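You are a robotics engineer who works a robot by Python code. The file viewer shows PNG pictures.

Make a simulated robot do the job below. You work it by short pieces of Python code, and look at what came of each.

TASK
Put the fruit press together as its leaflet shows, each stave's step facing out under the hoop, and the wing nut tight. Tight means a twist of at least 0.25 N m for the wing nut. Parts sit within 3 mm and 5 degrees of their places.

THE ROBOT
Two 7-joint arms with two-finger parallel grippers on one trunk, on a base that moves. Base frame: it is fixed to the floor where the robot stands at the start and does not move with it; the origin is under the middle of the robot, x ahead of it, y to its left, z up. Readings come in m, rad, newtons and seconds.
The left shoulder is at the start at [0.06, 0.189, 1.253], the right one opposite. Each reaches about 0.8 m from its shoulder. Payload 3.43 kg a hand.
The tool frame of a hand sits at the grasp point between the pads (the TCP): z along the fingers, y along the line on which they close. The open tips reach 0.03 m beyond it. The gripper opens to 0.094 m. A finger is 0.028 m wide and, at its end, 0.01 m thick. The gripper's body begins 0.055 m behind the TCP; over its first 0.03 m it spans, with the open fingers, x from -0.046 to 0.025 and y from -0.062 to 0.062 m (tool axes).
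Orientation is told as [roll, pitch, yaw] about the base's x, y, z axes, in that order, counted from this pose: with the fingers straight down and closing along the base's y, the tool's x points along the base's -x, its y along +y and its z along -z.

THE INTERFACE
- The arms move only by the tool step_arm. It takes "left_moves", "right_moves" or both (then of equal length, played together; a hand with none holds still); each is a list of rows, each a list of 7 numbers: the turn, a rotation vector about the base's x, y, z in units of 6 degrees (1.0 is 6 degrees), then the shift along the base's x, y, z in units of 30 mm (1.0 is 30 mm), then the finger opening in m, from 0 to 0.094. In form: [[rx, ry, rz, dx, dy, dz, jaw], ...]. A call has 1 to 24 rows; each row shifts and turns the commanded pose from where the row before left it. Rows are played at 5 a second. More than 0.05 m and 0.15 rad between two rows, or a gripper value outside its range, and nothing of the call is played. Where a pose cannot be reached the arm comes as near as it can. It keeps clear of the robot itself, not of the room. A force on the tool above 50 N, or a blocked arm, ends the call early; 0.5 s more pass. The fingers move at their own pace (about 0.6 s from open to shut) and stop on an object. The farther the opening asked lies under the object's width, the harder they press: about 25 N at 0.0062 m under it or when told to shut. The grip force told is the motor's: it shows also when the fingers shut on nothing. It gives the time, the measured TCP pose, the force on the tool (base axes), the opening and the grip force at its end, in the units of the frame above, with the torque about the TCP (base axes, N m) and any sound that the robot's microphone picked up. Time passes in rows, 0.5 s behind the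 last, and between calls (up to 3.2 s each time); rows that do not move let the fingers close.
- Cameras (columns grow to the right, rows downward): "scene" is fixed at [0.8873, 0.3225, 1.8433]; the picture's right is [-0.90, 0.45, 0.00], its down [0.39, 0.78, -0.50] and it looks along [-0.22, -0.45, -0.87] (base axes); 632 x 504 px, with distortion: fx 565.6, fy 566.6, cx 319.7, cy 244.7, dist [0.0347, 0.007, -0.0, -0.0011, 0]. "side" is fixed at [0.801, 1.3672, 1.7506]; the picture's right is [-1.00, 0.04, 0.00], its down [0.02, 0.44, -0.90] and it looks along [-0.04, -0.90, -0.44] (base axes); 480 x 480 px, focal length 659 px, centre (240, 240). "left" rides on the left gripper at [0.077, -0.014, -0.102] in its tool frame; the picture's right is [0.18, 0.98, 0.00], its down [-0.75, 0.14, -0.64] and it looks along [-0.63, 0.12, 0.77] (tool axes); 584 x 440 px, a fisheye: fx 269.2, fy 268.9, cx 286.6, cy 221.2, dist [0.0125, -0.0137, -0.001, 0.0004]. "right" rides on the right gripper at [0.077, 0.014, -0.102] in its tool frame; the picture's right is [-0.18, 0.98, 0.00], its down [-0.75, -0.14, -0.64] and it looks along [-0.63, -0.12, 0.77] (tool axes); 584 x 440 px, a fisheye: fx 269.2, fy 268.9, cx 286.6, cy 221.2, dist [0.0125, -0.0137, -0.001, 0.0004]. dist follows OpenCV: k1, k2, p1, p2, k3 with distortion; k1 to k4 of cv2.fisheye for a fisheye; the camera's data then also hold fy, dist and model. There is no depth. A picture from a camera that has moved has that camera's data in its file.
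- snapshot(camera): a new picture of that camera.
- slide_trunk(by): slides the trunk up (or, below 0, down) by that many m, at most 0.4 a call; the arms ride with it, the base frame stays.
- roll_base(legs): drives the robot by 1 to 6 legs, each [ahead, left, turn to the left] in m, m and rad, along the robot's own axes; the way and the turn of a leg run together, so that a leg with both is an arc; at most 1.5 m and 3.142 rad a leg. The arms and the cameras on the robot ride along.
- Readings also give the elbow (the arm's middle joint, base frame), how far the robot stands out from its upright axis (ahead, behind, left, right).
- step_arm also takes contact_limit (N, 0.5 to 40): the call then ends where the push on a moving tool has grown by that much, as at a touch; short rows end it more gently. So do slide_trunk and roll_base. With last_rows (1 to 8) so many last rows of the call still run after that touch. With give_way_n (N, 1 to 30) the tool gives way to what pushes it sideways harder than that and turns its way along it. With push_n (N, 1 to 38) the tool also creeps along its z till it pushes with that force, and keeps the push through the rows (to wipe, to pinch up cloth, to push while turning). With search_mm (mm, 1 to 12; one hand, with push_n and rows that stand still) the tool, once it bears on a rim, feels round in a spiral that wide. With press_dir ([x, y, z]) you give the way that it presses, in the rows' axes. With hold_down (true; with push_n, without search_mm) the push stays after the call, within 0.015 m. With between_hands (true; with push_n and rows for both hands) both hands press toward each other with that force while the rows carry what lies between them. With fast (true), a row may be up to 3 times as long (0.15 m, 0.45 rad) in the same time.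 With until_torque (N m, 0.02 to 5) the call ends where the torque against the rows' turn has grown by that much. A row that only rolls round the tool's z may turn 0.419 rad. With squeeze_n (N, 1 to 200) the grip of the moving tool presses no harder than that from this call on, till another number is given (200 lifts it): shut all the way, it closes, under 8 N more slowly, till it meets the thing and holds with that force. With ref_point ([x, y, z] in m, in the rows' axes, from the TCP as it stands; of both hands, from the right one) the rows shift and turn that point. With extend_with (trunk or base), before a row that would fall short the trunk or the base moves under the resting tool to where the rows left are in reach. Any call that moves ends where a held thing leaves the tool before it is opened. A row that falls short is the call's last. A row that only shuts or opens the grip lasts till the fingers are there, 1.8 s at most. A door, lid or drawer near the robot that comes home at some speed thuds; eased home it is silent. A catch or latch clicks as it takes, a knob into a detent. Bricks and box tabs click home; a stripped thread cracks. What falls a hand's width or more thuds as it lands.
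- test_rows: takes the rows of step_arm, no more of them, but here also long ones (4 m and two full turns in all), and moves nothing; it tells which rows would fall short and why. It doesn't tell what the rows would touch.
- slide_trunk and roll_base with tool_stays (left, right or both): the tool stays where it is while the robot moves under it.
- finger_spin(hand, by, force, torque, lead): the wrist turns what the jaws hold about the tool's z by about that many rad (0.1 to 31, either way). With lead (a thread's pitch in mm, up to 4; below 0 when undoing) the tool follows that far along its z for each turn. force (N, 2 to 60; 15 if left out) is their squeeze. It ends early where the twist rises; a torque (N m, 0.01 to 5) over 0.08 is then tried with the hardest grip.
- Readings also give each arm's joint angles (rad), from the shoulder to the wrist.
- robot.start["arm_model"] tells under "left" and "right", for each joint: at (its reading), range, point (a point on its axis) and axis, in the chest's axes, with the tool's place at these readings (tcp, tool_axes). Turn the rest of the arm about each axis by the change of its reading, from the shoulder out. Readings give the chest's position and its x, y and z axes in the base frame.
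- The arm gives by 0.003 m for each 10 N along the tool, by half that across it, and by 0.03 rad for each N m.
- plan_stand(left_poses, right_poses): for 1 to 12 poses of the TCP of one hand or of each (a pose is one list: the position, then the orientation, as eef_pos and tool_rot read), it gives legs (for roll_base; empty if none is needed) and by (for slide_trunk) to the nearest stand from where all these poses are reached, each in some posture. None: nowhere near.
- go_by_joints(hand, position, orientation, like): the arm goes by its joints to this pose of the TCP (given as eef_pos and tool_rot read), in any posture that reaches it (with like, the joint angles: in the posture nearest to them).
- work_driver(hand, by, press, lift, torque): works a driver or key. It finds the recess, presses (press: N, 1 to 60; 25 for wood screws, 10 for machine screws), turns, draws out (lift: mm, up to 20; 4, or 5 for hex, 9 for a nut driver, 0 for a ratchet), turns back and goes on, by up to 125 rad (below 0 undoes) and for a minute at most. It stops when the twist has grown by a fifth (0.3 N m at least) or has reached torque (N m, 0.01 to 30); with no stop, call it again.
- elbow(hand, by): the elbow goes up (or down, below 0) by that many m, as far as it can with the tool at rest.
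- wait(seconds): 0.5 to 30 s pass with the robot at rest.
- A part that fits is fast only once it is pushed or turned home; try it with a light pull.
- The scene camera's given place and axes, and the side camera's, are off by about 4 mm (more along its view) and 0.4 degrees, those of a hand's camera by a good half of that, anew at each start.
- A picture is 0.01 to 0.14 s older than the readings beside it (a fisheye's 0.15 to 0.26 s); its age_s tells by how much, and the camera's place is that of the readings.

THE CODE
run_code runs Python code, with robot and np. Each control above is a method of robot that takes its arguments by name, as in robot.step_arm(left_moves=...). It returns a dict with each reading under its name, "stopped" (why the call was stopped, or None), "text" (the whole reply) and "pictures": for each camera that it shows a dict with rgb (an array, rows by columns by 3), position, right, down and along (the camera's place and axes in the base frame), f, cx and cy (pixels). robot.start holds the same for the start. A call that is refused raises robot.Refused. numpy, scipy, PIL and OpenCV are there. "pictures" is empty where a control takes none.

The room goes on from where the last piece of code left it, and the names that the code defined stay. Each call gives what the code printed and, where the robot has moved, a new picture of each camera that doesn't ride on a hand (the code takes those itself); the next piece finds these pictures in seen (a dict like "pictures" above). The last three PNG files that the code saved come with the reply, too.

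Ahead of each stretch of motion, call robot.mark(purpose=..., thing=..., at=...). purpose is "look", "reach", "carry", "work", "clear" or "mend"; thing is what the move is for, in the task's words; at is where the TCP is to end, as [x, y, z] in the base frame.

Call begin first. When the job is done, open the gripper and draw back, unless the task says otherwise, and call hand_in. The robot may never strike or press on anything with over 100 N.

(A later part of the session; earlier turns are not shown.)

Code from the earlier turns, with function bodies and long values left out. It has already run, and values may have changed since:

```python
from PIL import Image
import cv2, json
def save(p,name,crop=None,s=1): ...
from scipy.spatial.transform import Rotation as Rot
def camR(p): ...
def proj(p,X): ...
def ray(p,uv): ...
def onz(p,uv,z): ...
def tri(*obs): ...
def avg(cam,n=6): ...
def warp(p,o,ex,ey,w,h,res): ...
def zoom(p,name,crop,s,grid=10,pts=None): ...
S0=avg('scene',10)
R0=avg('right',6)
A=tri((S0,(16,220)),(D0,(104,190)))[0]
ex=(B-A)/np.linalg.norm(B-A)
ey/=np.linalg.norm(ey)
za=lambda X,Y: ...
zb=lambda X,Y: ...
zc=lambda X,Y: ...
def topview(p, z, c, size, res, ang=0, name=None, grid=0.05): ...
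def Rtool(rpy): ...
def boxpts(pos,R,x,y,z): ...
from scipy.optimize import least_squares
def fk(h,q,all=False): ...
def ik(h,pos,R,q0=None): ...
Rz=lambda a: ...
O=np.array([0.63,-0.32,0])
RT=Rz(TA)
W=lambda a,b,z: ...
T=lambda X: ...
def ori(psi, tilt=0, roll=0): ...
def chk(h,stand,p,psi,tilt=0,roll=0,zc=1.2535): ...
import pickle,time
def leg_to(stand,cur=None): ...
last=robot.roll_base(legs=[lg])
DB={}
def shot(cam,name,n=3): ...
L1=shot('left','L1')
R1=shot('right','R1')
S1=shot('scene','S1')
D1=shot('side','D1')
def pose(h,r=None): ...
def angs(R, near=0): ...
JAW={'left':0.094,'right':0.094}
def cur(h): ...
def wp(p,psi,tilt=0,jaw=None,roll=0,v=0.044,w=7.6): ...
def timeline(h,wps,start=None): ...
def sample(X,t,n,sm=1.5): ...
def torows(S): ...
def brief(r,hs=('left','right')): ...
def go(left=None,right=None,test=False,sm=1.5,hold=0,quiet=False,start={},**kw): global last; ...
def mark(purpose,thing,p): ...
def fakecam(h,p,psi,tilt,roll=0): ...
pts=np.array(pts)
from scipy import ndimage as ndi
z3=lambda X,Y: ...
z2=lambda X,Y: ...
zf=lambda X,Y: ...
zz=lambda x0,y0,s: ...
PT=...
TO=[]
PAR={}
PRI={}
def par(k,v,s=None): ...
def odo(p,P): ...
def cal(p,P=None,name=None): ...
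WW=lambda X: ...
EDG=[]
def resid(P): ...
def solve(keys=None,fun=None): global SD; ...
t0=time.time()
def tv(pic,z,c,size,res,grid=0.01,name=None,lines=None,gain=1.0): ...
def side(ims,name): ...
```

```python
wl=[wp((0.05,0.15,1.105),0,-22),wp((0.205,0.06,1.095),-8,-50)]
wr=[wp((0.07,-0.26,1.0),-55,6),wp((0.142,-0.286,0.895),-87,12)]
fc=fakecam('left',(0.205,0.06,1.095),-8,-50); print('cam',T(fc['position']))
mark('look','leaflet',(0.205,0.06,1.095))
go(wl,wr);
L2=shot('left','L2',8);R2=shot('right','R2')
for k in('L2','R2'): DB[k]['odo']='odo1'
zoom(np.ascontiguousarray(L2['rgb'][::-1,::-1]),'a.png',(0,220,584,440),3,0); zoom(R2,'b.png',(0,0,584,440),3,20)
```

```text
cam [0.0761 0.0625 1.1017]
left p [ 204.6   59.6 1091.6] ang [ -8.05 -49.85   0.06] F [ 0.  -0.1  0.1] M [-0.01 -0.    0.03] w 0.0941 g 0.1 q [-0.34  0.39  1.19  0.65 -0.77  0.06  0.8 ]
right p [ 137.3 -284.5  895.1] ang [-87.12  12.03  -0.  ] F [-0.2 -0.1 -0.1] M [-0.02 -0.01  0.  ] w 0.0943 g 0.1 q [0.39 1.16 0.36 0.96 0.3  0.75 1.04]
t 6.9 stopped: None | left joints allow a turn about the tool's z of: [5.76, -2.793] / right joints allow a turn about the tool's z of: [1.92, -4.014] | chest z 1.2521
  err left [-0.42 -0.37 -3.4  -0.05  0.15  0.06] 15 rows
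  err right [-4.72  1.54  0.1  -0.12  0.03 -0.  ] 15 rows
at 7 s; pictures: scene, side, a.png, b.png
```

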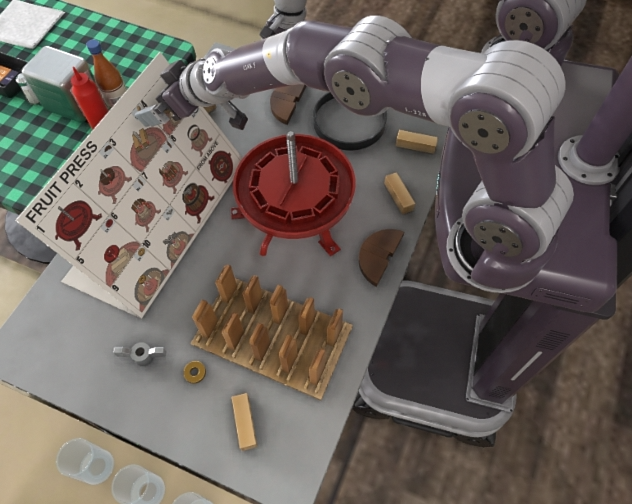

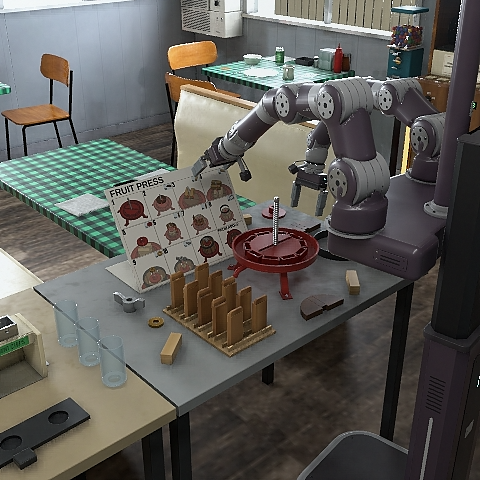

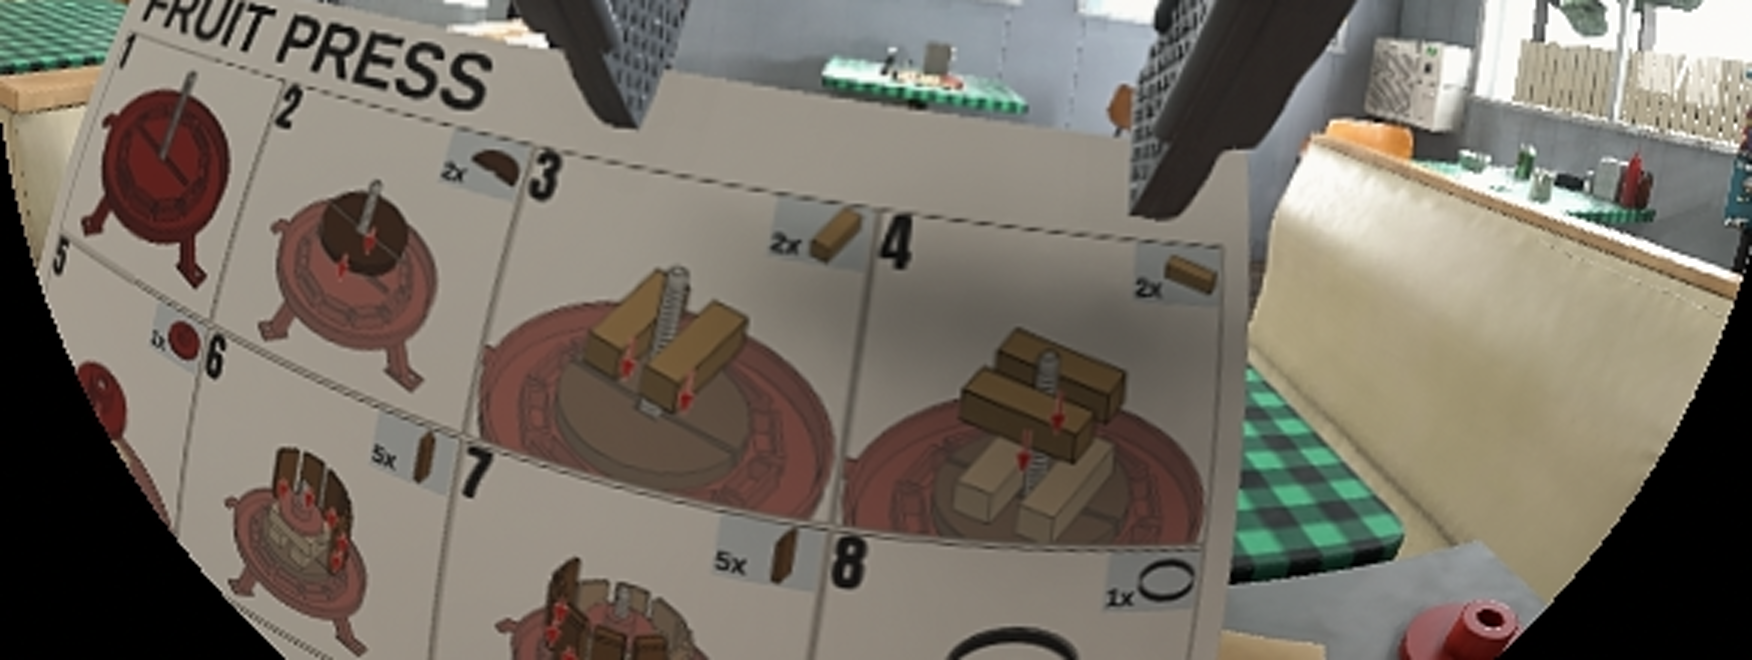

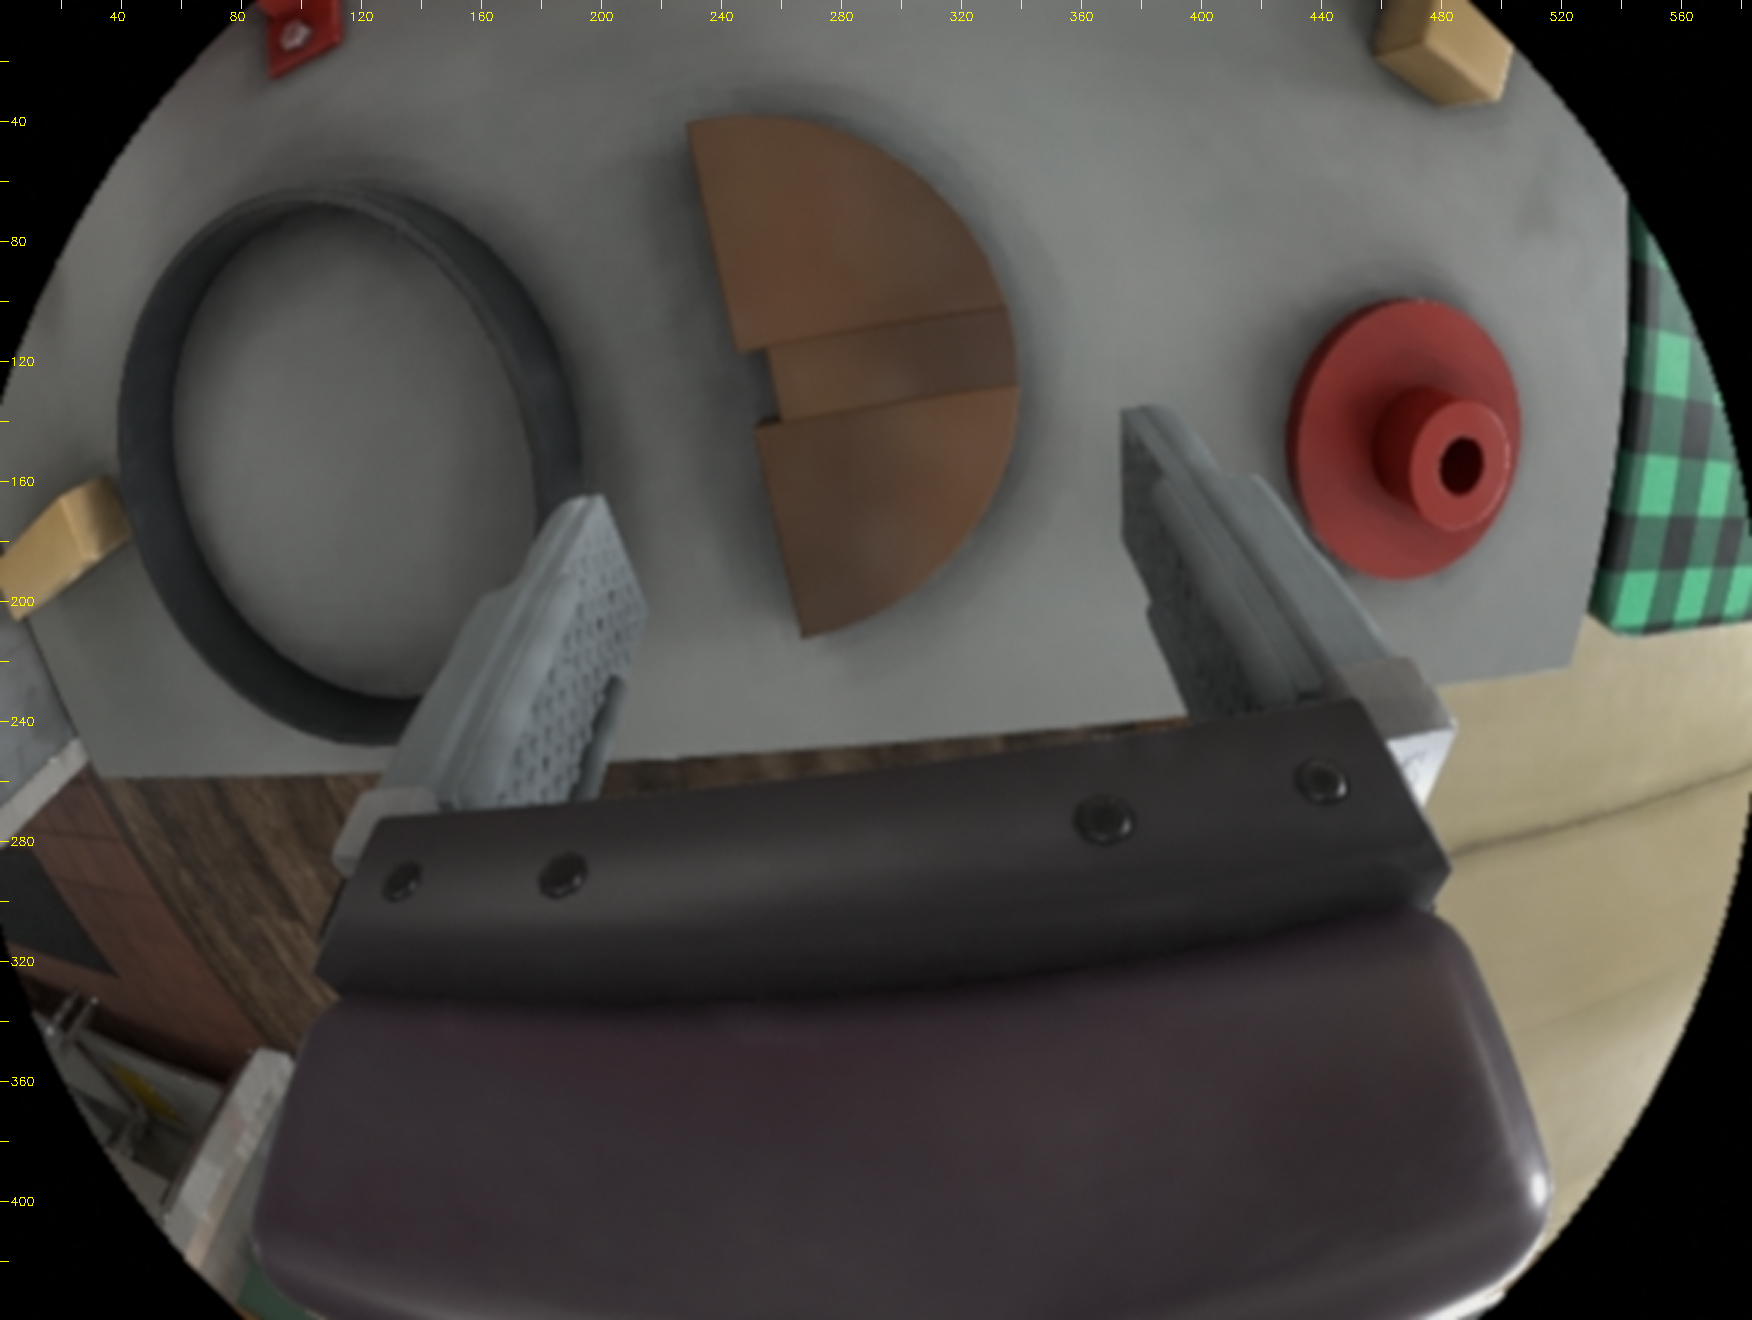

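```python
zr=lambda X,Y:(583-(X/3-.5),439-(220+Y/3-.5))   # from the flipped L2 picture
# grid crossings of the leaflet (col,row) seen in L2
G={(0,0):zr(121,34),(1,0):zr(280,87),(2,0):zr(533,147),(3,0):zr(878,211),(4,0):zr(1222,246),(0,1):zr(58,236),(1,1):zr(208,329),(2,1):zr(466,439),(3,1):zr(836,524),(4,1):zr(1202,546)}
c2=cal('L2')
def lf(x):
    R=Rot.from_rotvec(x[3:6]).as_matrix(); return x[:3],R@ex,R@ey
def f(x):
    o,a,b=lf(x); return np.concatenate([proj(c2,o+a*0.1025*k[0]+b*x[6]*k[1])-uv for k,uv in G.items()])
r=least_squares(f,np.r_[A+ex*0.012+ey*0.03,0,0,0,0.089]); print(r.x,np.round(r.fun,1))
LO,LX,LY=lf(r.x); print(T(LO),LX@RT,LY@RT)
im=warp(c2,LO+LX*0.205,LX,LY,0.1025,0.09,0.00008); P3=(255*np.clip(im/170.,0,1)**0.8).astype(np.uint8)
im=warp(c2,LO+LX*0.3075,LX,LY,0.1025,0.09,0.00008); P4=(255*np.clip(im/170.,0,1)**0.8).astype(np.uint8)
zoom(P3,'a.png',(0,0,1281,1125),1,50); zoom(P4,'b.png',(0,0,1281,1125),1,50)
tv('R2',0.814,(0.135,-0.26),(0.2,0.14),0.0002,name='c.png');
```

```text
[ 1.096  -0.3105  1.0367 -0.0303  0.0054 -0.0155  0.088 ] [-0.3  0.2 -0.1  0.9  0.2 -0.5 -0.  -0.   0.1 -0.4  0.3  0.  -0.7 -0.2 -0.  -0.3  1.  -0.8 -0.6  1.3]
[0.2944 0.3613 1.0367] [-0.0234 -0.9997  0.0027] [-0.4768  0.0087 -0.879 ]
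at 7 s; pictures: a.png, b.png, c.png
```

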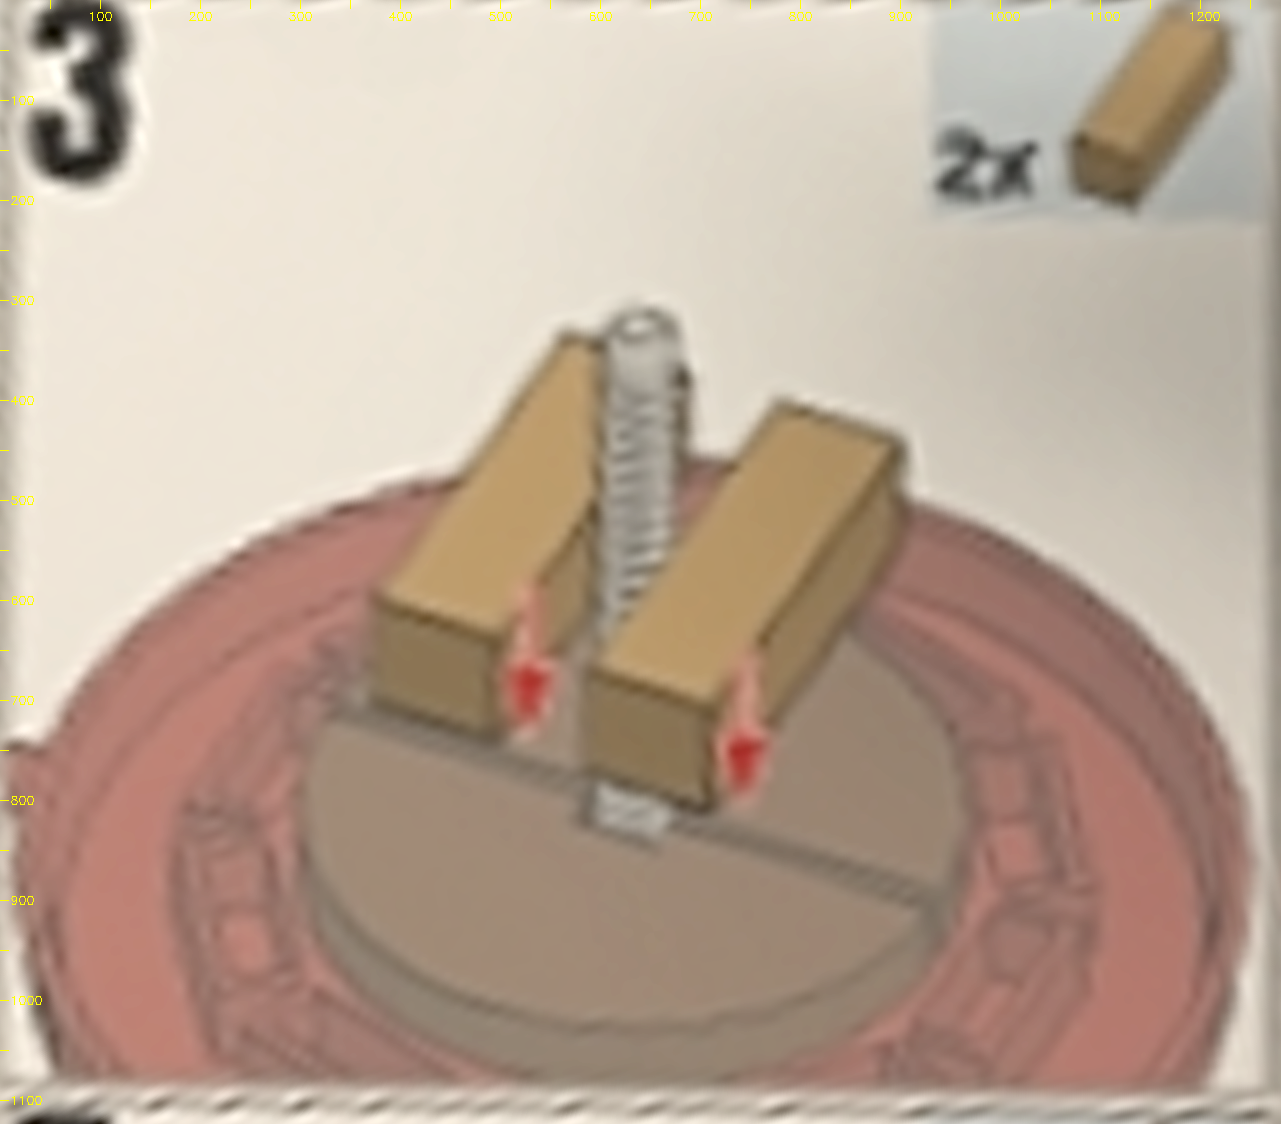

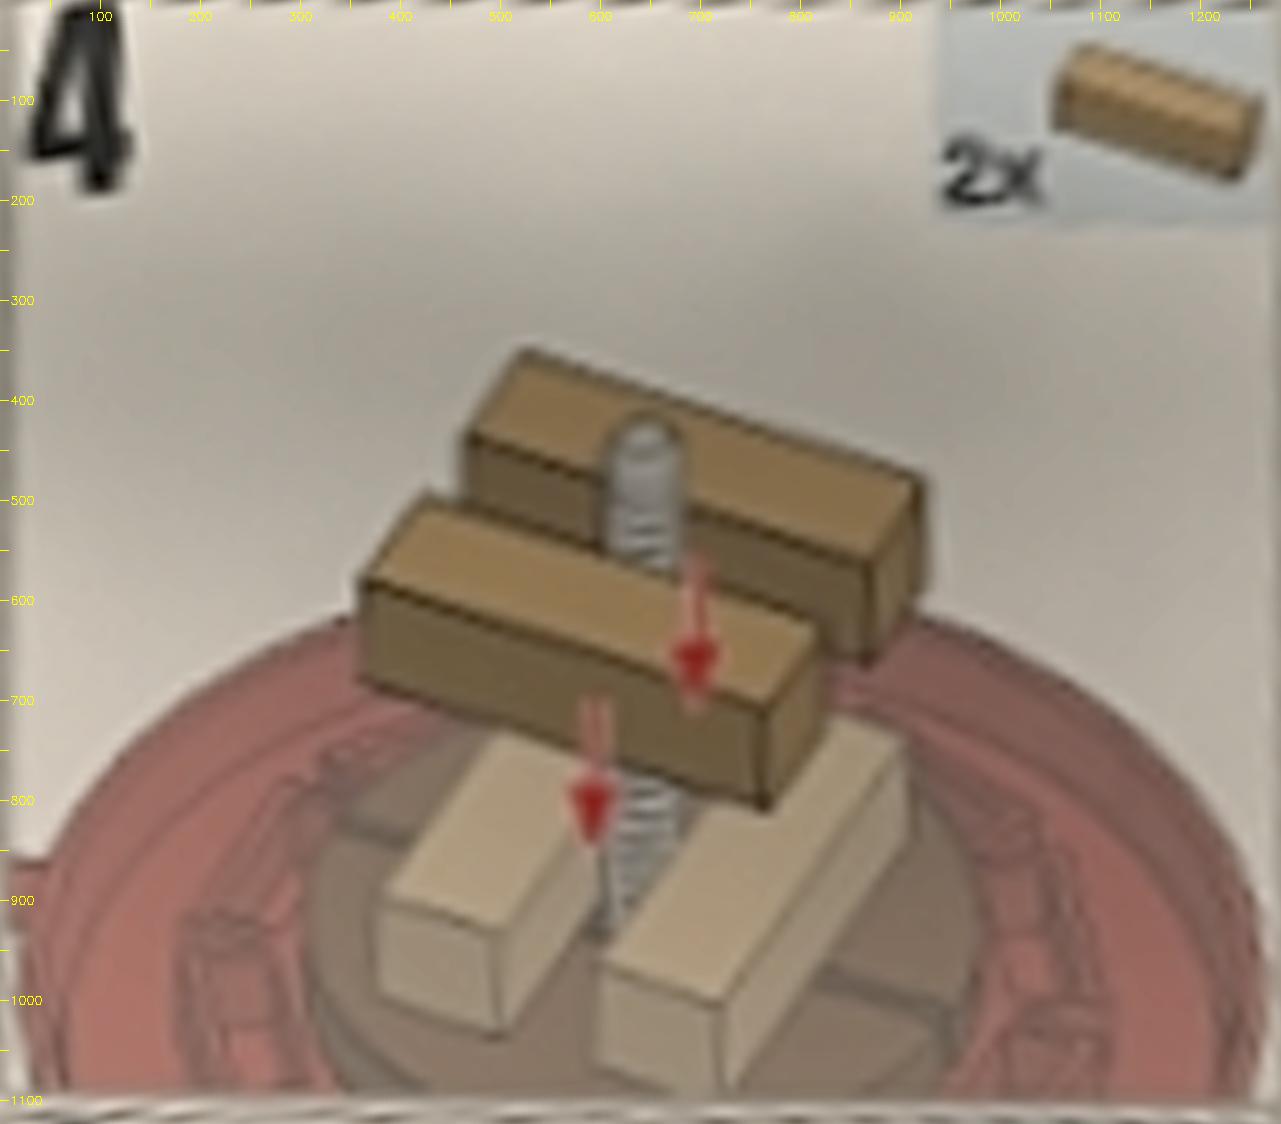

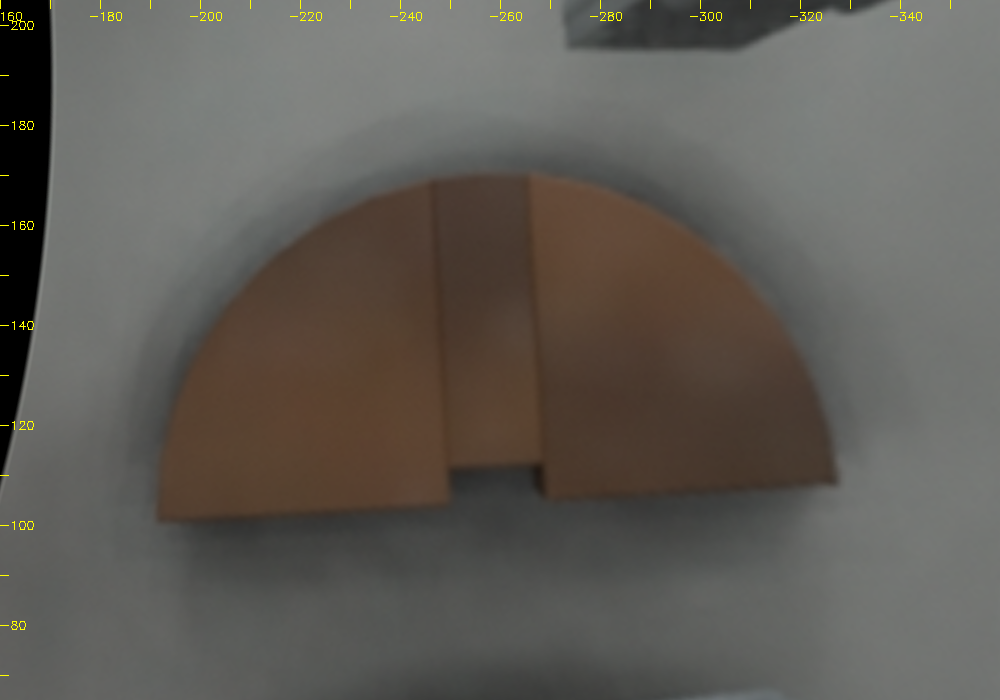

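```python
def camR(p):
    if '_M' in p and p['_Mk'] is p['right']: return p['_M']
    M=np.array([p['right'],p['down'],p['along']],float); U,S,Vt=np.linalg.svd(M); p['_M']=U@Vt; p['_Mk']=p['right']; return p['_M']
def rv(v): return cv2.Rodrigues(np.asarray(v,float))[0]
def Rz(a): c,s=np.cos(a),np.sin(a); return np.array([[c,-s,0],[s,c,0],[0,0,1.]])
def Rtool(rpy): return Rz(rpy[2])@rv([0,rpy[1],0])@rv([rpy[0],0,0])@np.diag([-1.,1,-1])
def cal(p,P=None,name=None):
    P=PAR if P is None else P
    if isinstance(p,str): name=p; p=DB[p]
    c=P[p['cam']]
    if name and 'n'+name in P: c=c+P['n'+name]
    M=camR(p); pos=p['position']+M.T@c[:3]; M=rv(c[3:]).T@M
    if p['cam'] in('left','right'): R,t=odo(p,P); pos=R@pos+t; M=M@R.T
    q=dict(p); q['position']=pos; q['right'],q['down'],q['along']=M; q['_M']=M; q['_Mk']=q['right']; return q
def sockpts(P,inset=0.):
    ca,cb,yaw,z=P['press']; ri,ro,hw=P['sock']; out=[]
    t=np.linspace(-.8,.8,5); u=np.array([.35,.65])
    loc=np.r_[np.c_[np.full(5,ri+inset),t*hw],np.c_[np.full(5,ro-inset),t*hw],np.c_[ri+u*(ro-ri),np.full(2,hw-inset)],np.c_[ri+u*(ro-ri),np.full(2,-hw+inset)]]
    an=yaw+np.pi/2+np.arange(10)[:,None]*np.pi/5; c,s=np.cos(an),np.sin(an)
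    return np.stack([ca+c*loc[:,0]-s*loc[:,1],cb+s*loc[:,0]+c*loc[:,1],np.full((10,len(loc)),z)],-1).reshape(-1,3)
def samp(img,uv): return ndi.map_coordinates(img,[uv[...,1],uv[...,0]],order=3,mode='nearest')
def findedges(p,X,Xin,Xtan,chan,rng=2.5,thr=5,sign=-1):
    # X edge pts, Xin pts displaced to the inside, Xtan displaced along the edge (table frame)
    uv=proj(p,WW(X)); tg=proj(p,WW(Xtan))-uv; tg/=np.linalg.norm(tg,axis=1)[:,None]
    nr=np.c_[-tg[:,1],tg[:,0]]; nr*=np.sign(((proj(p,WW(Xin))-uv)*nr).sum(1))[:,None]
    s=np.arange(-rng-.5,rng+.51,.1)
    prof=np.mean([samp(chan,uv[:,None]+nr[:,None]*s[None,:,None]+tg[:,None]*o) for o in(-1,0,1)],0)
    g=(prof[:,10:]-prof[:,:-10]); g=np.abs(g) if sign==0 else g*sign
    k=g.argmax(1); ok=(k>0)&(k<g.shape[1]-1)&(g.max(1)>thr)
    H,Wd=chan.shape; ok&=(uv[:,0]>4)&(uv[:,0]<Wd-5)&(uv[:,1]>4)&(uv[:,1]<H-5)
    return ok,uv+nr*s[5:-5][k][:,None],nr
def sockedges(n,rng=2.5,sig=0.6,only=None):
    p=cal(n); X=sockpts(PAR); Xin=sockpts(PAR,0.001); d=Xin-X; Xt=X+np.cross(d,[0,0,1.])
    rgb=p['rgb'].astype(float); ok,uv,nr=findedges(p,X,Xin,Xt,rgb[...,0],rng)
    red=(rgb[...,0]>1.45*rgb[...,1]+3)&(rgb[...,0]>1.45*rgb[...,2]+3)&(rgb[...,1]<0.62*rgb[...,0])&(np.abs(rgb[...,1]-rgb[...,2])<0.14*rgb[...,0]+4)
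    red=ndi.minimum_filter(ndi.binary_closing(red,iterations=1),5)
    ii=np.clip(uv.round().astype(int),0,[red.shape[1]-1,red.shape[0]-1]); ok&=red[ii[:,1],ii[:,0]]
    if only is not None: ok&=np.isin(np.arange(len(ok))//14,only)
    idx=np.where(ok)[0]; return (n,sockpts,idx,uv[idx],nr[idx],sig)
par('press',[-0.0105,0.0135,0.0,0.897]); par('sock',[0.0715,0.086,0.0195])
for k in('L2','R2'): par('n'+k,np.zeros(6),[.0004]*3+[.001]*3)
PT['F1']['R2']=z3(687,122); PT['F2']={'R2':z3(803,638),'S0':za(585,180)}; PT['F3']={'R2':z3(737,353),'R1':z3(676,641)}
PT['red'].update({'R2':z3(1461,466),'L2':zr(1490,617)}); PT['bolt2']={'R2':z3(293,37),'R1':z3(896,436)}
for k in('F2','F3','bolt2'): par('p'+k,T(tri(*[(cal(n),uv) for n,uv in PT[k].items()])[0]))
for it in range(2):
    EDG=[sockedges(n,3 if it==0 else 1.5,0.8) for n in('L1','R1','S0')]
    t0=time.time(); print([len(e[2]) for e in EDG],solve(),time.time()-t0)
for k in PAR: print(k,np.round(PAR[k]*1000,1),np.round(SD[k]*1000,1))
for k,o in PT.items(): print(k,{n:np.round(proj(cal(n),WW(PAR['p'+k]))-uv,1).tolist() for n,uv in o.items()})
side([tv(n,PAR['press'][3],PAR['press'][:2],0.2,0.00028,gain=1.3,lines=sockpts(PAR)) for n in('L1','R1')],'b.png')
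```

```text
[132, 106, 132] 0.38560148653835047 18.623945236206055
[132, 106, 132] 0.38406978928526925 9.752625703811646
scene [ -1.4   6.7   2.9 -10.1   1.1   6.3] [2.4 2.9 2.2 2.4 2.2 2.1]
side [ 1.7 -1.5 -1.3 -5.5 -0.8 -0.4] [3.5 3.5 4.2 2.  2.1 2.4]
left [ 0.2 -0.9 -6.9 -1.1  3.5 -5.1] [0.5 0.7 1.1 2.3 1.9 1.5]
right [-2.1  3.6  2.  -2.8  3.8 -4.4] [0.5 0.7 1.1 2.1 1.8 1.7]
fw [13.9] [0.2]
fg [1.6] [0.3]
ftip [29.9] [0.9]
sA [ 25.8  39.8 -65.7] [1.4 1.1 1.4]
sB [ 25.6  21.9 -65.5] [1.5 0.6 1.4]
sF [  7.7  64.6 -50.9] [0.3 1.  1.5]
odo1 [-2.2  0.1 -1.3] [0.9 0.9 2.3]
nL0 [-0.1  0.1  0.1  0.   0.1 -0.1] [0.4 0.4 0.4 1.  0.9 0.9]
nR0 [-0.   0.1  0.1 -0.8  0.1  0.3] [0.3 0.4 0.4 1.1 0.9 1. ]
nL1 [ 0.2 -0.  -0.  -0.3  0.3 -0.1] [0.4 0.4 0.4 1.  0.9 0.9]
nR1 [-0.3  0.   0.2  0.4 -0.3 -0.7] [0.4 0.3 0.4 1.  1.  1.1]
pbolt [-125.1   81.2  809.2] [1.1 0.9 1.6]
prib1 [ -9.3  79.  901.8] [1.7 1.7 3.1]
prib2 [-10.5 -51.2 903.4] [1.1 1.1 1.6]
psptop [  -9.9   12.7 1043.6] [1.8 2.4 2. ]
pwasher [ 13.7 420.4 809.5] [1.7 1.5 2. ]
pred [ 292.1 -285.7  831.4] [1.9 1.9 2. ]
php1 [-236.9  126.8  814.6] [1.  1.1 1.7]
php2 [-248.6  -10.6  816. ] [1.  0.8 1.8]
pb3a [-130.2  510.9  829.8] [1.7 1.5 1.9]
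pb3b [-151.7  494.4  829.6] [1.6 1.4 1.8]
pb3c [-98.4 423.1 830.9] [1.5 1.4 1.8]
pb3d [-76.6 439.1 829. ] [1.6 1.4 1.8]
pb2a [-151.9 -256.4  829.6] [1.3 2.2 4.4]
pb2b [-155.9 -229.   829.4] [1.3 1.8 3.9]
pb1a [-166.  -120.7  828.7] [1.1 0.8 2.1]
pb1b [-185.3 -139.6  828.1] [1.1 0.8 2.1]
pb1c [-248.9  -77.3  828.6] [1.1 0.9 2.2]
pb1d [-229.5  -58.2  827.7] [1.3 1.1 2.4]
pF1 [ 102.3 -190.6  817.8] [1.1 1.2 1.7]
prk3 [-222.7  222.9  807.3] [1.3 1.3 1.8]
pnut [115.8 431.4 833.7] [2.6 1.9 3.3]
prk2 [-221.8  376.1  806.9] [1.6 1.6 2.8]
press [-10.5  13.9  -8.  898.9] [0.9 0.9 2.9 1.3]
sock [71.8 86.1 19.1] [0.2 0.2 0.1]
nL2 [-0.  -0.1 -0.1  0.3 -0.2  0.1] [0.4 0.4 0.4 1.  1.  1. ]
nR2 [ 0.2 -0.1 -0.2  0.2  0.4  0.2] [0.4 0.4 0.4 1.  1.  1. ]
pF2 [ 110.  -325.4  818.5] [1.3 1.9 3.1]
pF3 [ 105. -249.  815.] [1.2 1.3 2.1]
pbolt2 [ -13.3 -119.1  809.9] [1.2 1.1 1.6]
bolt {'S0': [1.0, 0.2], 'D0': [0.4, 0.1], 'L1': [0.0, 0.1], 'R1': [0.0, 0.8], 'R0': [0.1, 0.1], 'L0': [0.1, -0.2]}
rib1 {'S0': [-0.4, 0.0], 'D0': [-0.0, -0.2], 'L1': [-0.0, -0.2]}
rib2 {'S0': [-0.1, -0.7], 'D0': [-0.9, -0.1], 'L1': [0.1, -0.2], 'R1': [-0.0, -0.2]}
sptop {'S0': [0.2, 0.0], 'D0': [0.2, -0.0], 'L1': [0.1, 0.1]}
washer {'S0': [0.1, -0.0], 'D0': [0.1, 0.2], 'L1': [0.0, 0.2]}
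red {'S0': [0.0, 0.4], 'D0': [-0.1, 0.3], 'L1': [-0.2, -0.4], 'R2': [0.6, 0.0], 'L2': [-0.3, -0.5]}
hp1 {'S0': [0.1, -0.3], 'D0': [-0.0, 0.6], 'R0': [0.0, 0.4], 'R1': [-0.1, -0.1]}
hp2 {'S0': [0.0, -0.4], 'D0': [0.1, 0.3], 'R0': [-0.0, 0.4], 'L0': [0.2, -0.2]}
b3a {'S0': [-0.0, 0.3], 'D0': [0.1, -0.4], 'L1': [-0.2, -0.1]}
b3b {'S0': [0.1, -0.0], 'D0': [-0.0, 0.1], 'L1': [-0.0, 0.1]}
b3c {'S0': [-0.4, 0.1], 'D0': [0.4, -0.0], 'L1': [0.0, -0.1]}
b3d {'S0': [0.4, -0.0], 'D0': [-0.0, 0.2], 'L1': [-0.1, 0.4]}
b2a {'S0': [-0.0, -0.0], 'R1': [-0.0, -0.0]}
b2b {'S0': [-0.2, -0.0], 'R1': [-0.1, -0.1]}
b1a {'S0': [0.3, -0.2], 'R1': [-0.0, 0.3], 'R0': [0.3, -0.1]}
b1b {'S0': [-0.2, -0.1], 'R1': [-0.3, 0.0], 'R0': [0.4, 0.1]}
b1c {'S0': [0.2, 0.1], 'R0': [-0.1, 0.1]}
b1d {'S0': [0.6, 0.6], 'R0': [-0.4, 0.3]}
F1 {'S0': [-0.0, -0.2], 'R1': [0.0, -0.1], 'R2': [0.0, -0.0]}
rk3 {'S0': [-0.4, 0.3], 'D0': [-0.0, -0.5], 'R1': [-0.1, -0.4]}
nut {'S0': [-0.2, 0.1], 'D0': [0.3, 0.0]}
rk2 {'S0': [0.1, -0.1], 'D0': [-0.2, 0.0]}
F2 {'R2': [0.0, -0.0], 'S0': [0.1, -0.1]}
F3 {'R2': [0.0, -0.2], 'R1': [-0.4, -0.0]}
bolt2 {'R2': [-0.0, -0.0], 'R1': [-0.1, -0.0]}
at 7 s; pictures: b.png
```

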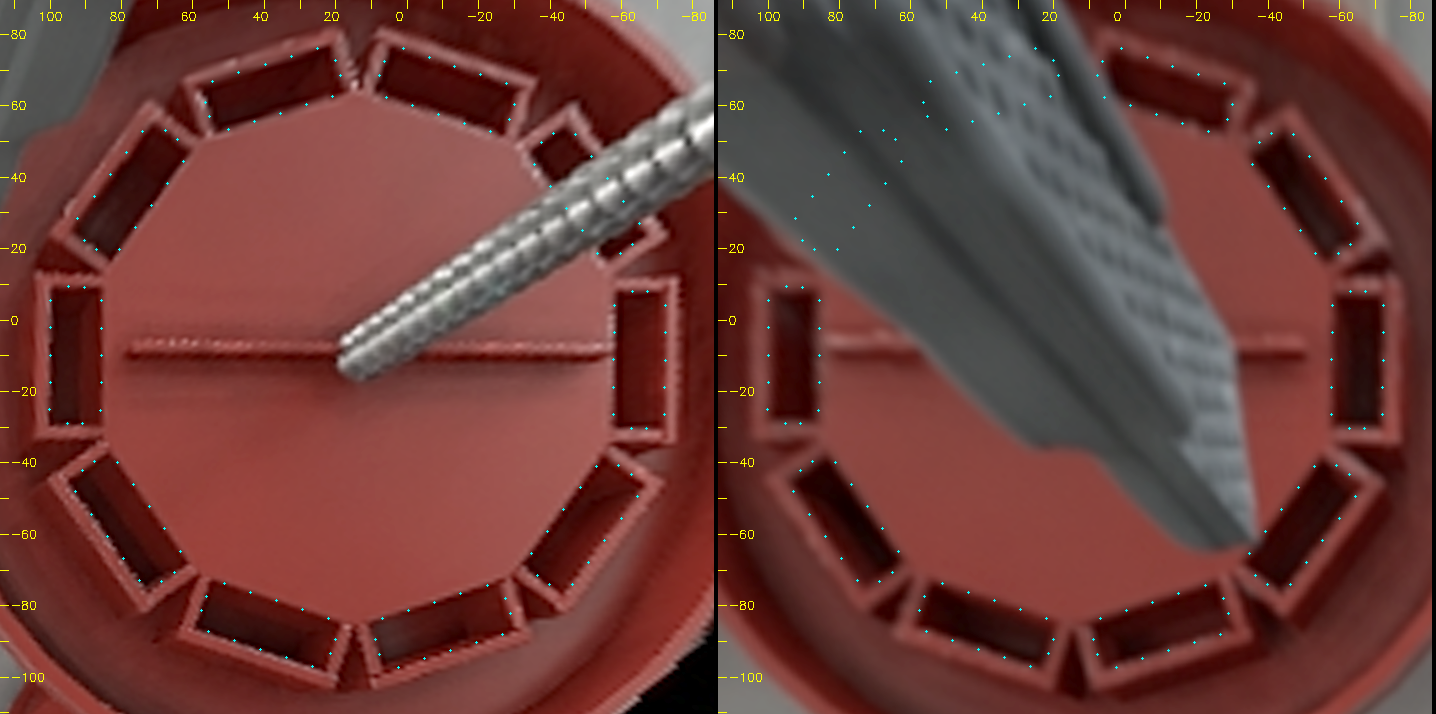

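```python
def on(n,uv,z): return T(onz(cal(n),uv,z))
f1,f2=on('R2',z3(687,122),0.816),on('R2',z3(803,638),0.816); n1,n2=on('R2',z3(737,353),0.816),on('R2',z3(756,428),0.816)
print(f1,f2,n1,n2)
Fc=(f1+f2+n1+n2)/4; psF=np.degrees(np.arctan2(*(f2-f1)[1::-1])); print(Fc,psF)
def tcp_from_tip(tip,psi,tilt,roll=0): return np.array(tip)-0.03*ori(psi,tilt,roll)[:,2]
def hv(deg): return np.array([np.cos(np.radians(deg)),np.sin(np.radians(deg)),0])
tip=Fc+hv(psF)*0.0255+hv(psF+90)*0.0322; tip[2]=0.8085
gF=tcp_from_tip(tip,psF,10); print(gF)
Nc=(PAR['php1']+PAR['php2'])/2; psN=np.degrees(np.arctan2(*(PAR['php2']-PAR['php1'])[1::-1]))
tipN=Nc+hv(psN)*0.023+hv(psN+90)*0.0322; tipN[2]=0.8085; gN=tcp_from_tip(tipN,psN,10); print(gN,psN)
wl=[wp((0.05,0.125,1.11),-32,-22),wp((-0.12,0.115,1.05),-68,0),wp(gN+[0.003,0,0.06],psN,10,0.084)]
wr=[wp(gF+[0,0,0.025],psF,10,0.084),wp(gF,psF,10,0.084)]
go(wl,wr,test=True);
```

```text
[ 0.1019 -0.1903  0.816 ] [ 0.1095 -0.3266  0.816 ] [ 0.1052 -0.249   0.816 ] [ 0.1068 -0.2683  0.816 ]
[ 0.1058 -0.2586  0.816 ] -86.79376743897475
[ 0.1397 -0.2874  0.838 ]
[-0.2131  0.0273  0.838 ] -94.86434034873966
17 rows: left hand would fall short: row 11, 12 (row 11: joint 5 at its end (1 is at the shoulder); short by 0.028 m and 0.122 rad; another posture of the arm reaches the last pose; with extend_with the robot looks for a place from which the rows are in reach)
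at 7 s; pictures: scene, side
```

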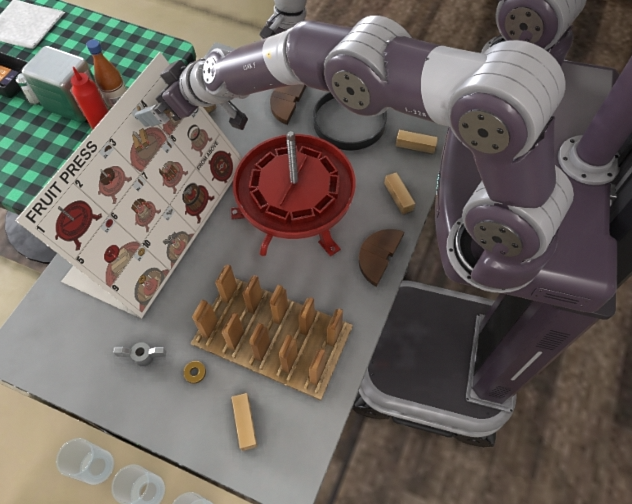

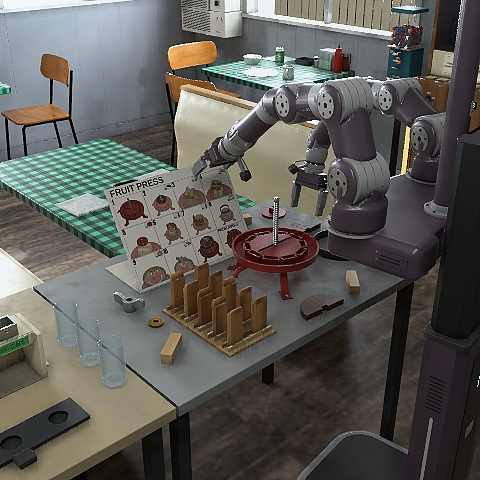

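```python
wl=[wp((0.06,0.125,1.11),-15,-8),wp((-0.10,0.11,1.06),-55,3),wp(gN+[0.003,0,0.06],psN,10,0.084)]
go(wl,wr,test=True);
wl2=[wp((0.07,0.125,1.11),-10,0),wp((-0.10,0.11,1.06),-55,5),wp(gN+[0.003,0,0.06],psN,10,0.084)]
go(wl2,wr,test=True);
```

```text
18 rows: every row is in reach
20 rows: every row is in reach
at 7 s; pictures: scene, side
```

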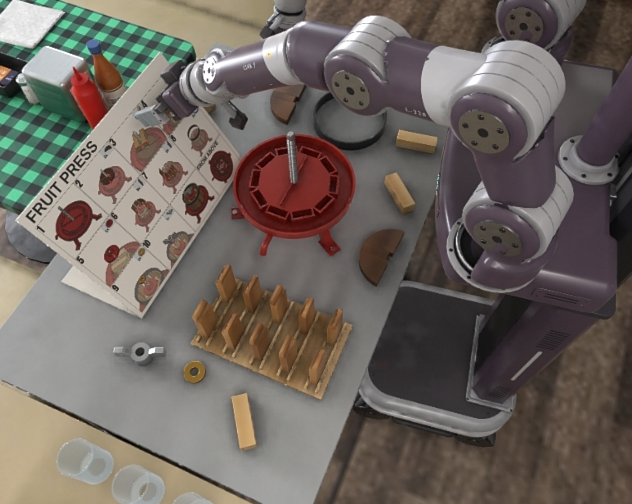

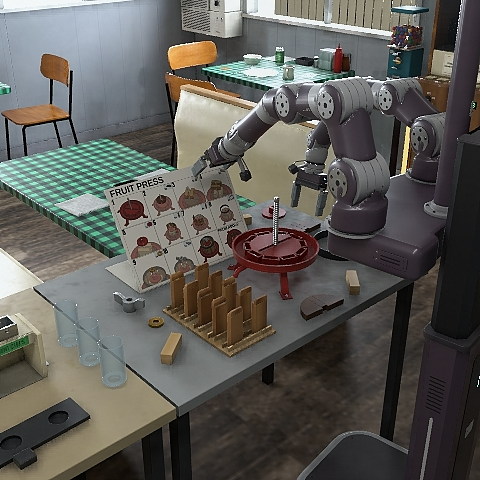

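```python
mark('reach','half plate',gF)
go(wl,wr);
def hshot(h,name,n=3):
    p=shot(h,name,n); p['odo']=ODO; return p
ODO='odo1'
hshot('left','L3');hshot('right','R3')
side([zoom(DB[n],None,(100,0,480,290),2.3,20) for n in('L3','R3')],'a.png')
```

```text
left p [-212.2   30.   901.3] ang [-94.91   9.8    0.11] F [-0.4  0.  -0.5] M [-0.04 -0.03  0.  ] w 0.0838 g 0.0 q [-0.91  0.43  1.07  1.67 -1.03  0.16  0.15]
right p [ 140.7 -289.2  839.4] ang [-86.77  10.08   0.17] F [-0.1 -0.   0.5] M [0.04 0.02 0.01] w 0.084 g 0.1 q [0.39 1.37 0.31 0.8  0.25 0.73 1.08]
t 11.9 stopped: None | left joints allow a turn about the tool's z of: [4.538, -3.491] / right joints allow a turn about the tool's z of: [1.92, -4.014] | chest z 1.2549
  err left [-2.04  2.7   3.26 -0.04 -0.2   0.11] 18 rows
  err right [ 1.01 -1.8   1.36  0.02  0.08  0.17] 18 rows
at 12 s; pictures: scene, side, a.png
```

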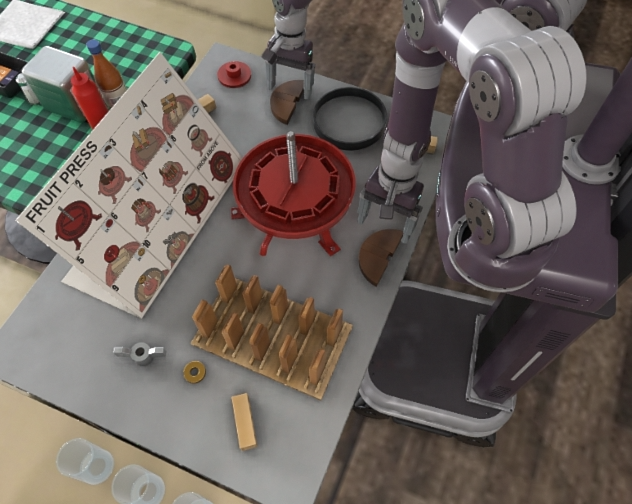

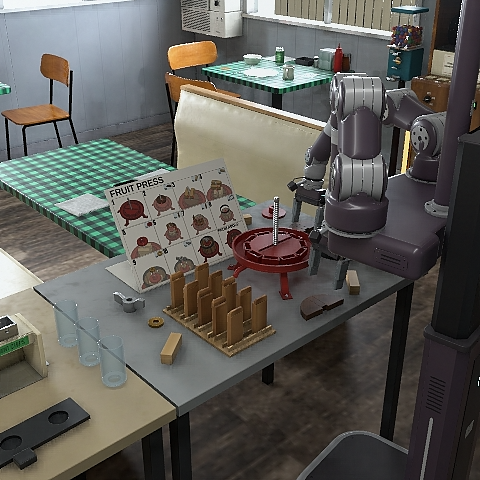

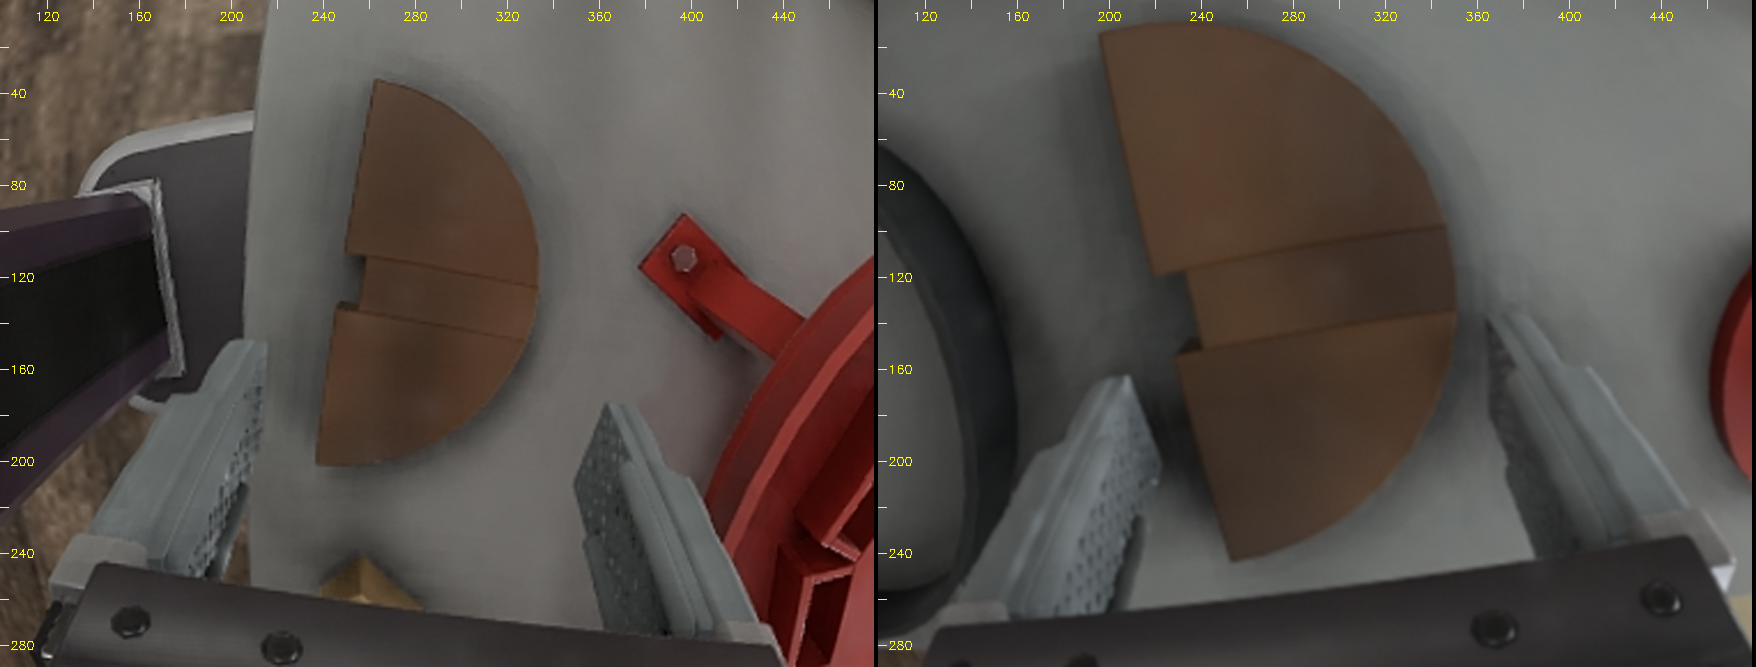

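```python
def plate_loc(P,inset=0.):
    R,e,nw=P['plate']; R=R-inset
    th=np.radians(np.linspace(-82,82,24)); t=np.r_[np.linspace(-.062,-.014,8),np.linspace(.014,.062,8)]
    return np.r_[np.c_[R*np.cos(th),R*np.sin(th)],np.c_[np.full(16,e+inset),t]]
def mkplate(key):
    def f(P,inset=0.):
        a,b,yaw,z=P[key]; L=plate_loc(P,inset); return np.c_[L,np.zeros(len(L))]@Rz(yaw).T+np.array([a,b,z])
    return f
def objedges(n,f,chan='rb',rng=3,sig=0.5,thr=4,sign=1,mask=None):
    p=cal(n); X=f(PAR); Xin=f(PAR,0.001); d=Xin-X; Xt=X+np.cross(d,[0,0,1.]); rgb=p['rgb'].astype(float)
    ch={'rb':rgb[...,0]-rgb[...,2],'r':rgb[...,0],'b':rgb[...,2],'g':rgb[...,1],'l':rgb.mean(2),'rg':rgb[...,0]-rgb[...,1]}[chan]
    ok,uv,nr=findedges(p,X,Xin,Xt,ch,rng,thr,sign)
    ok&=(((T(p['position'])-X)*d).sum(1)>-0.000004)   # silhouette edges only (side face turned away)
    if mask is not None: ok&=mask
    idx=np.where(ok)[0]; return (n,f,idx,uv[idx],nr[idx],sig)
par('plate',[0.068,0.0025,0.0095]); PRI['plate']=(PAR['plate'].copy(),np.array([.003,.002,.0001]))
par('Fp',[*(Fc-hv(psF+90)*0.0025)[:2],np.radians(psF+90),0.816]); par('Np',[*(Nc-hv(psN+90)*0.0025)[:2],np.radians(psN+90),0.816])
for k in('L3','R3'): par('n'+k,np.zeros(6),[.0004]*3+[.001]*3)
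zl=zz(100,0,2.3); zrr=lambda X,Y:zl(X-878,Y)
PT['bolt']['L3']=zl(683,258); PT['hp1']['L3']=zl(375,79); PT['hp2']['L3']=zl(316,464)
PT['F1']['R3']=zrr(1100,33); PT['F2']['R3']=zrr(1229,561); PT['F3']['R3']=zrr(1156,276)
fF,fN=mkplate('Fp'),mkplate('Np'); E0=list(EDG)
for it in range(2):
    EDG=E0+[objedges(n,fF,'b',5 if it==0 else 2,0.6,3,-1) for n in('R2','R3')]+[objedges('L3',fN,'b',5 if it==0 else 2,0.6,3,-1)]
    print([len(e[2]) for e in EDG],solve())
def show(ks): 
    for k in ks: print(k,np.round(PAR[k]*1000,1),np.round(SD.get(k,np.zeros(1))*1000,1))
show(['left','right','fg','ftip','odo1','press','plate','Fp','Np','pF1','pF2','php1','php2','pbolt','nL3','nR3','nR2','nR1','nL1','pb3a','pb1a'])
for k in['bolt','hp1','hp2','F1','F2','F3']: print(k,{n:np.round(proj(cal(n),WW(PAR['p'+k]))-uv,1).tolist() for n,uv in PT[k].items()})
```

```text
[132, 106, 132, 40, 36, 40] 0.599262782022347
[132, 106, 132, 39, 36, 39] 0.4345565309346634
left [ 0.1 -1.  -7.2  0.1  4.7 -5.2] [0.4 0.7 1.1 2.2 1.8 1.3]
right [-2.1  3.5  2.  -2.6  3.7 -5.8] [0.4 0.7 1.1 1.9 1.6 1.6]
fg [1.7] [0.3]
ftip [30.2] [0.9]
odo1 [-1.8  0.4 -1.7] [0.8 0.9 2.3]
press [-10.5  14.1  -7.3 898.8] [0.9 0.9 2.8 1.2]
plate [68.3  2.4  9.5] [0.8 0.2 0.1]
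Fp [ 102.8 -257.9   59.4  817.3] [1.2 1.2 3.5 2.1]
Np [-245.8   58.   -85.9  815.3] [0.9 0.9 4.  2.6]
pF1 [ 102.3 -190.2  818.1] [1.  1.2 1.5]
pF2 [ 109.7 -324.6  818.5] [1.2 1.8 2.5]
php1 [-237.2  125.9  814.7] [0.9 0.9 1.7]
php2 [-248.6  -10.4  815.2] [0.8 0.7 1.6]
pbolt [-125.2   81.1  809. ] [1.  0.8 1.5]
nL3 [ 0.2 -0.2 -0.2  0.4  0.3  0.1] [0.4 0.4 0.4 1.  1.  1. ]
nR3 [-0.   0.1  0.1 -0.1  0.1 -0.3] [0.3 0.3 0.4 1.  1.  1. ]
nR2 [ 0.2 -0.2 -0.2  0.3  0.3  0.3] [0.3 0.3 0.4 1.  1.  1. ]
nR1 [-0.2 -0.   0.1  0.3 -0.3 -0.8] [0.4 0.3 0.4 1.  1.  1.1]
nL1 [ 0.1 -0.   0.1 -0.4  0.1 -0.1] [0.3 0.3 0.4 1.  0.9 0.9]
pb3a [-130.4  511.1  830. ] [1.7 1.4 1.8]
pb1a [-165.9 -120.7  828.5] [1.1 0.8 2.1]
bolt {'S0': [1.0, 0.1], 'D0': [0.5, 0.1], 'L1': [-0.2, 0.1], 'R1': [-0.1, 0.7], 'R0': [0.0, 0.1], 'L0': [-0.0, -0.2], 'L3': [0.1, -0.3]}
hp1 {'S0': [0.4, -0.7], 'D0': [0.3, 0.5], 'R0': [-0.2, 0.3], 'R1': [-0.4, -0.4], 'L3': [0.2, -0.5]}
hp2 {'S0': [-0.1, -0.2], 'D0': [0.0, 0.5], 'R0': [0.1, 0.4], 'L0': [0.5, -0.1], 'L3': [0.0, 0.3]}
F1 {'S0': [-0.1, -0.3], 'R1': [0.1, -0.1], 'R2': [-0.2, -0.1], 'R3': [0.1, 0.1]}
F2 {'R2': [-0.6, -0.3], 'S0': [0.2, -0.0], 'R3': [0.5, 0.2]}
F3 {'R2': [-0.0, -0.1], 'R1': [-0.3, -0.0], 'R3': [0.0, 0.0]}
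at 12 s; pictures: none, as the robot has not moved
```

```python
def grip(h,jaw,**kw):
    global last
    last=robot.step_arm(**{h+'_moves':[[0,0,0,0,0,0,jaw]]},**kw); JAW[h]=jaw; brief(last,[h]); return last
w=wp(gF+[-0.0003,0.0005,0.0003],psF,10,0.055); w['t']=1.4
go(None,[w],hold=1)
hshot('right','R4')
zoom(DB['R4'],'a.png',(100,0,480,290),2.5,20);
```

```text
right p [ 140.5 -288.5  839.3] ang [-86.77   9.63  -0.17] F [-0.2 -2.1  2.4] M [0.03 0.02 0.02] w 0.063 g 24.0 q [0.38 1.36 0.32 0.81 0.25 0.71 1.08]
t 13.3 stopped: None | right joints allow a turn about the tool's z of: [1.92, -4.014] | chest z 1.2549
  err right [ 1.11 -1.61  0.96  0.02 -0.37 -0.17] 3 rows
at 13 s; pictures: scene, side, a.png
```

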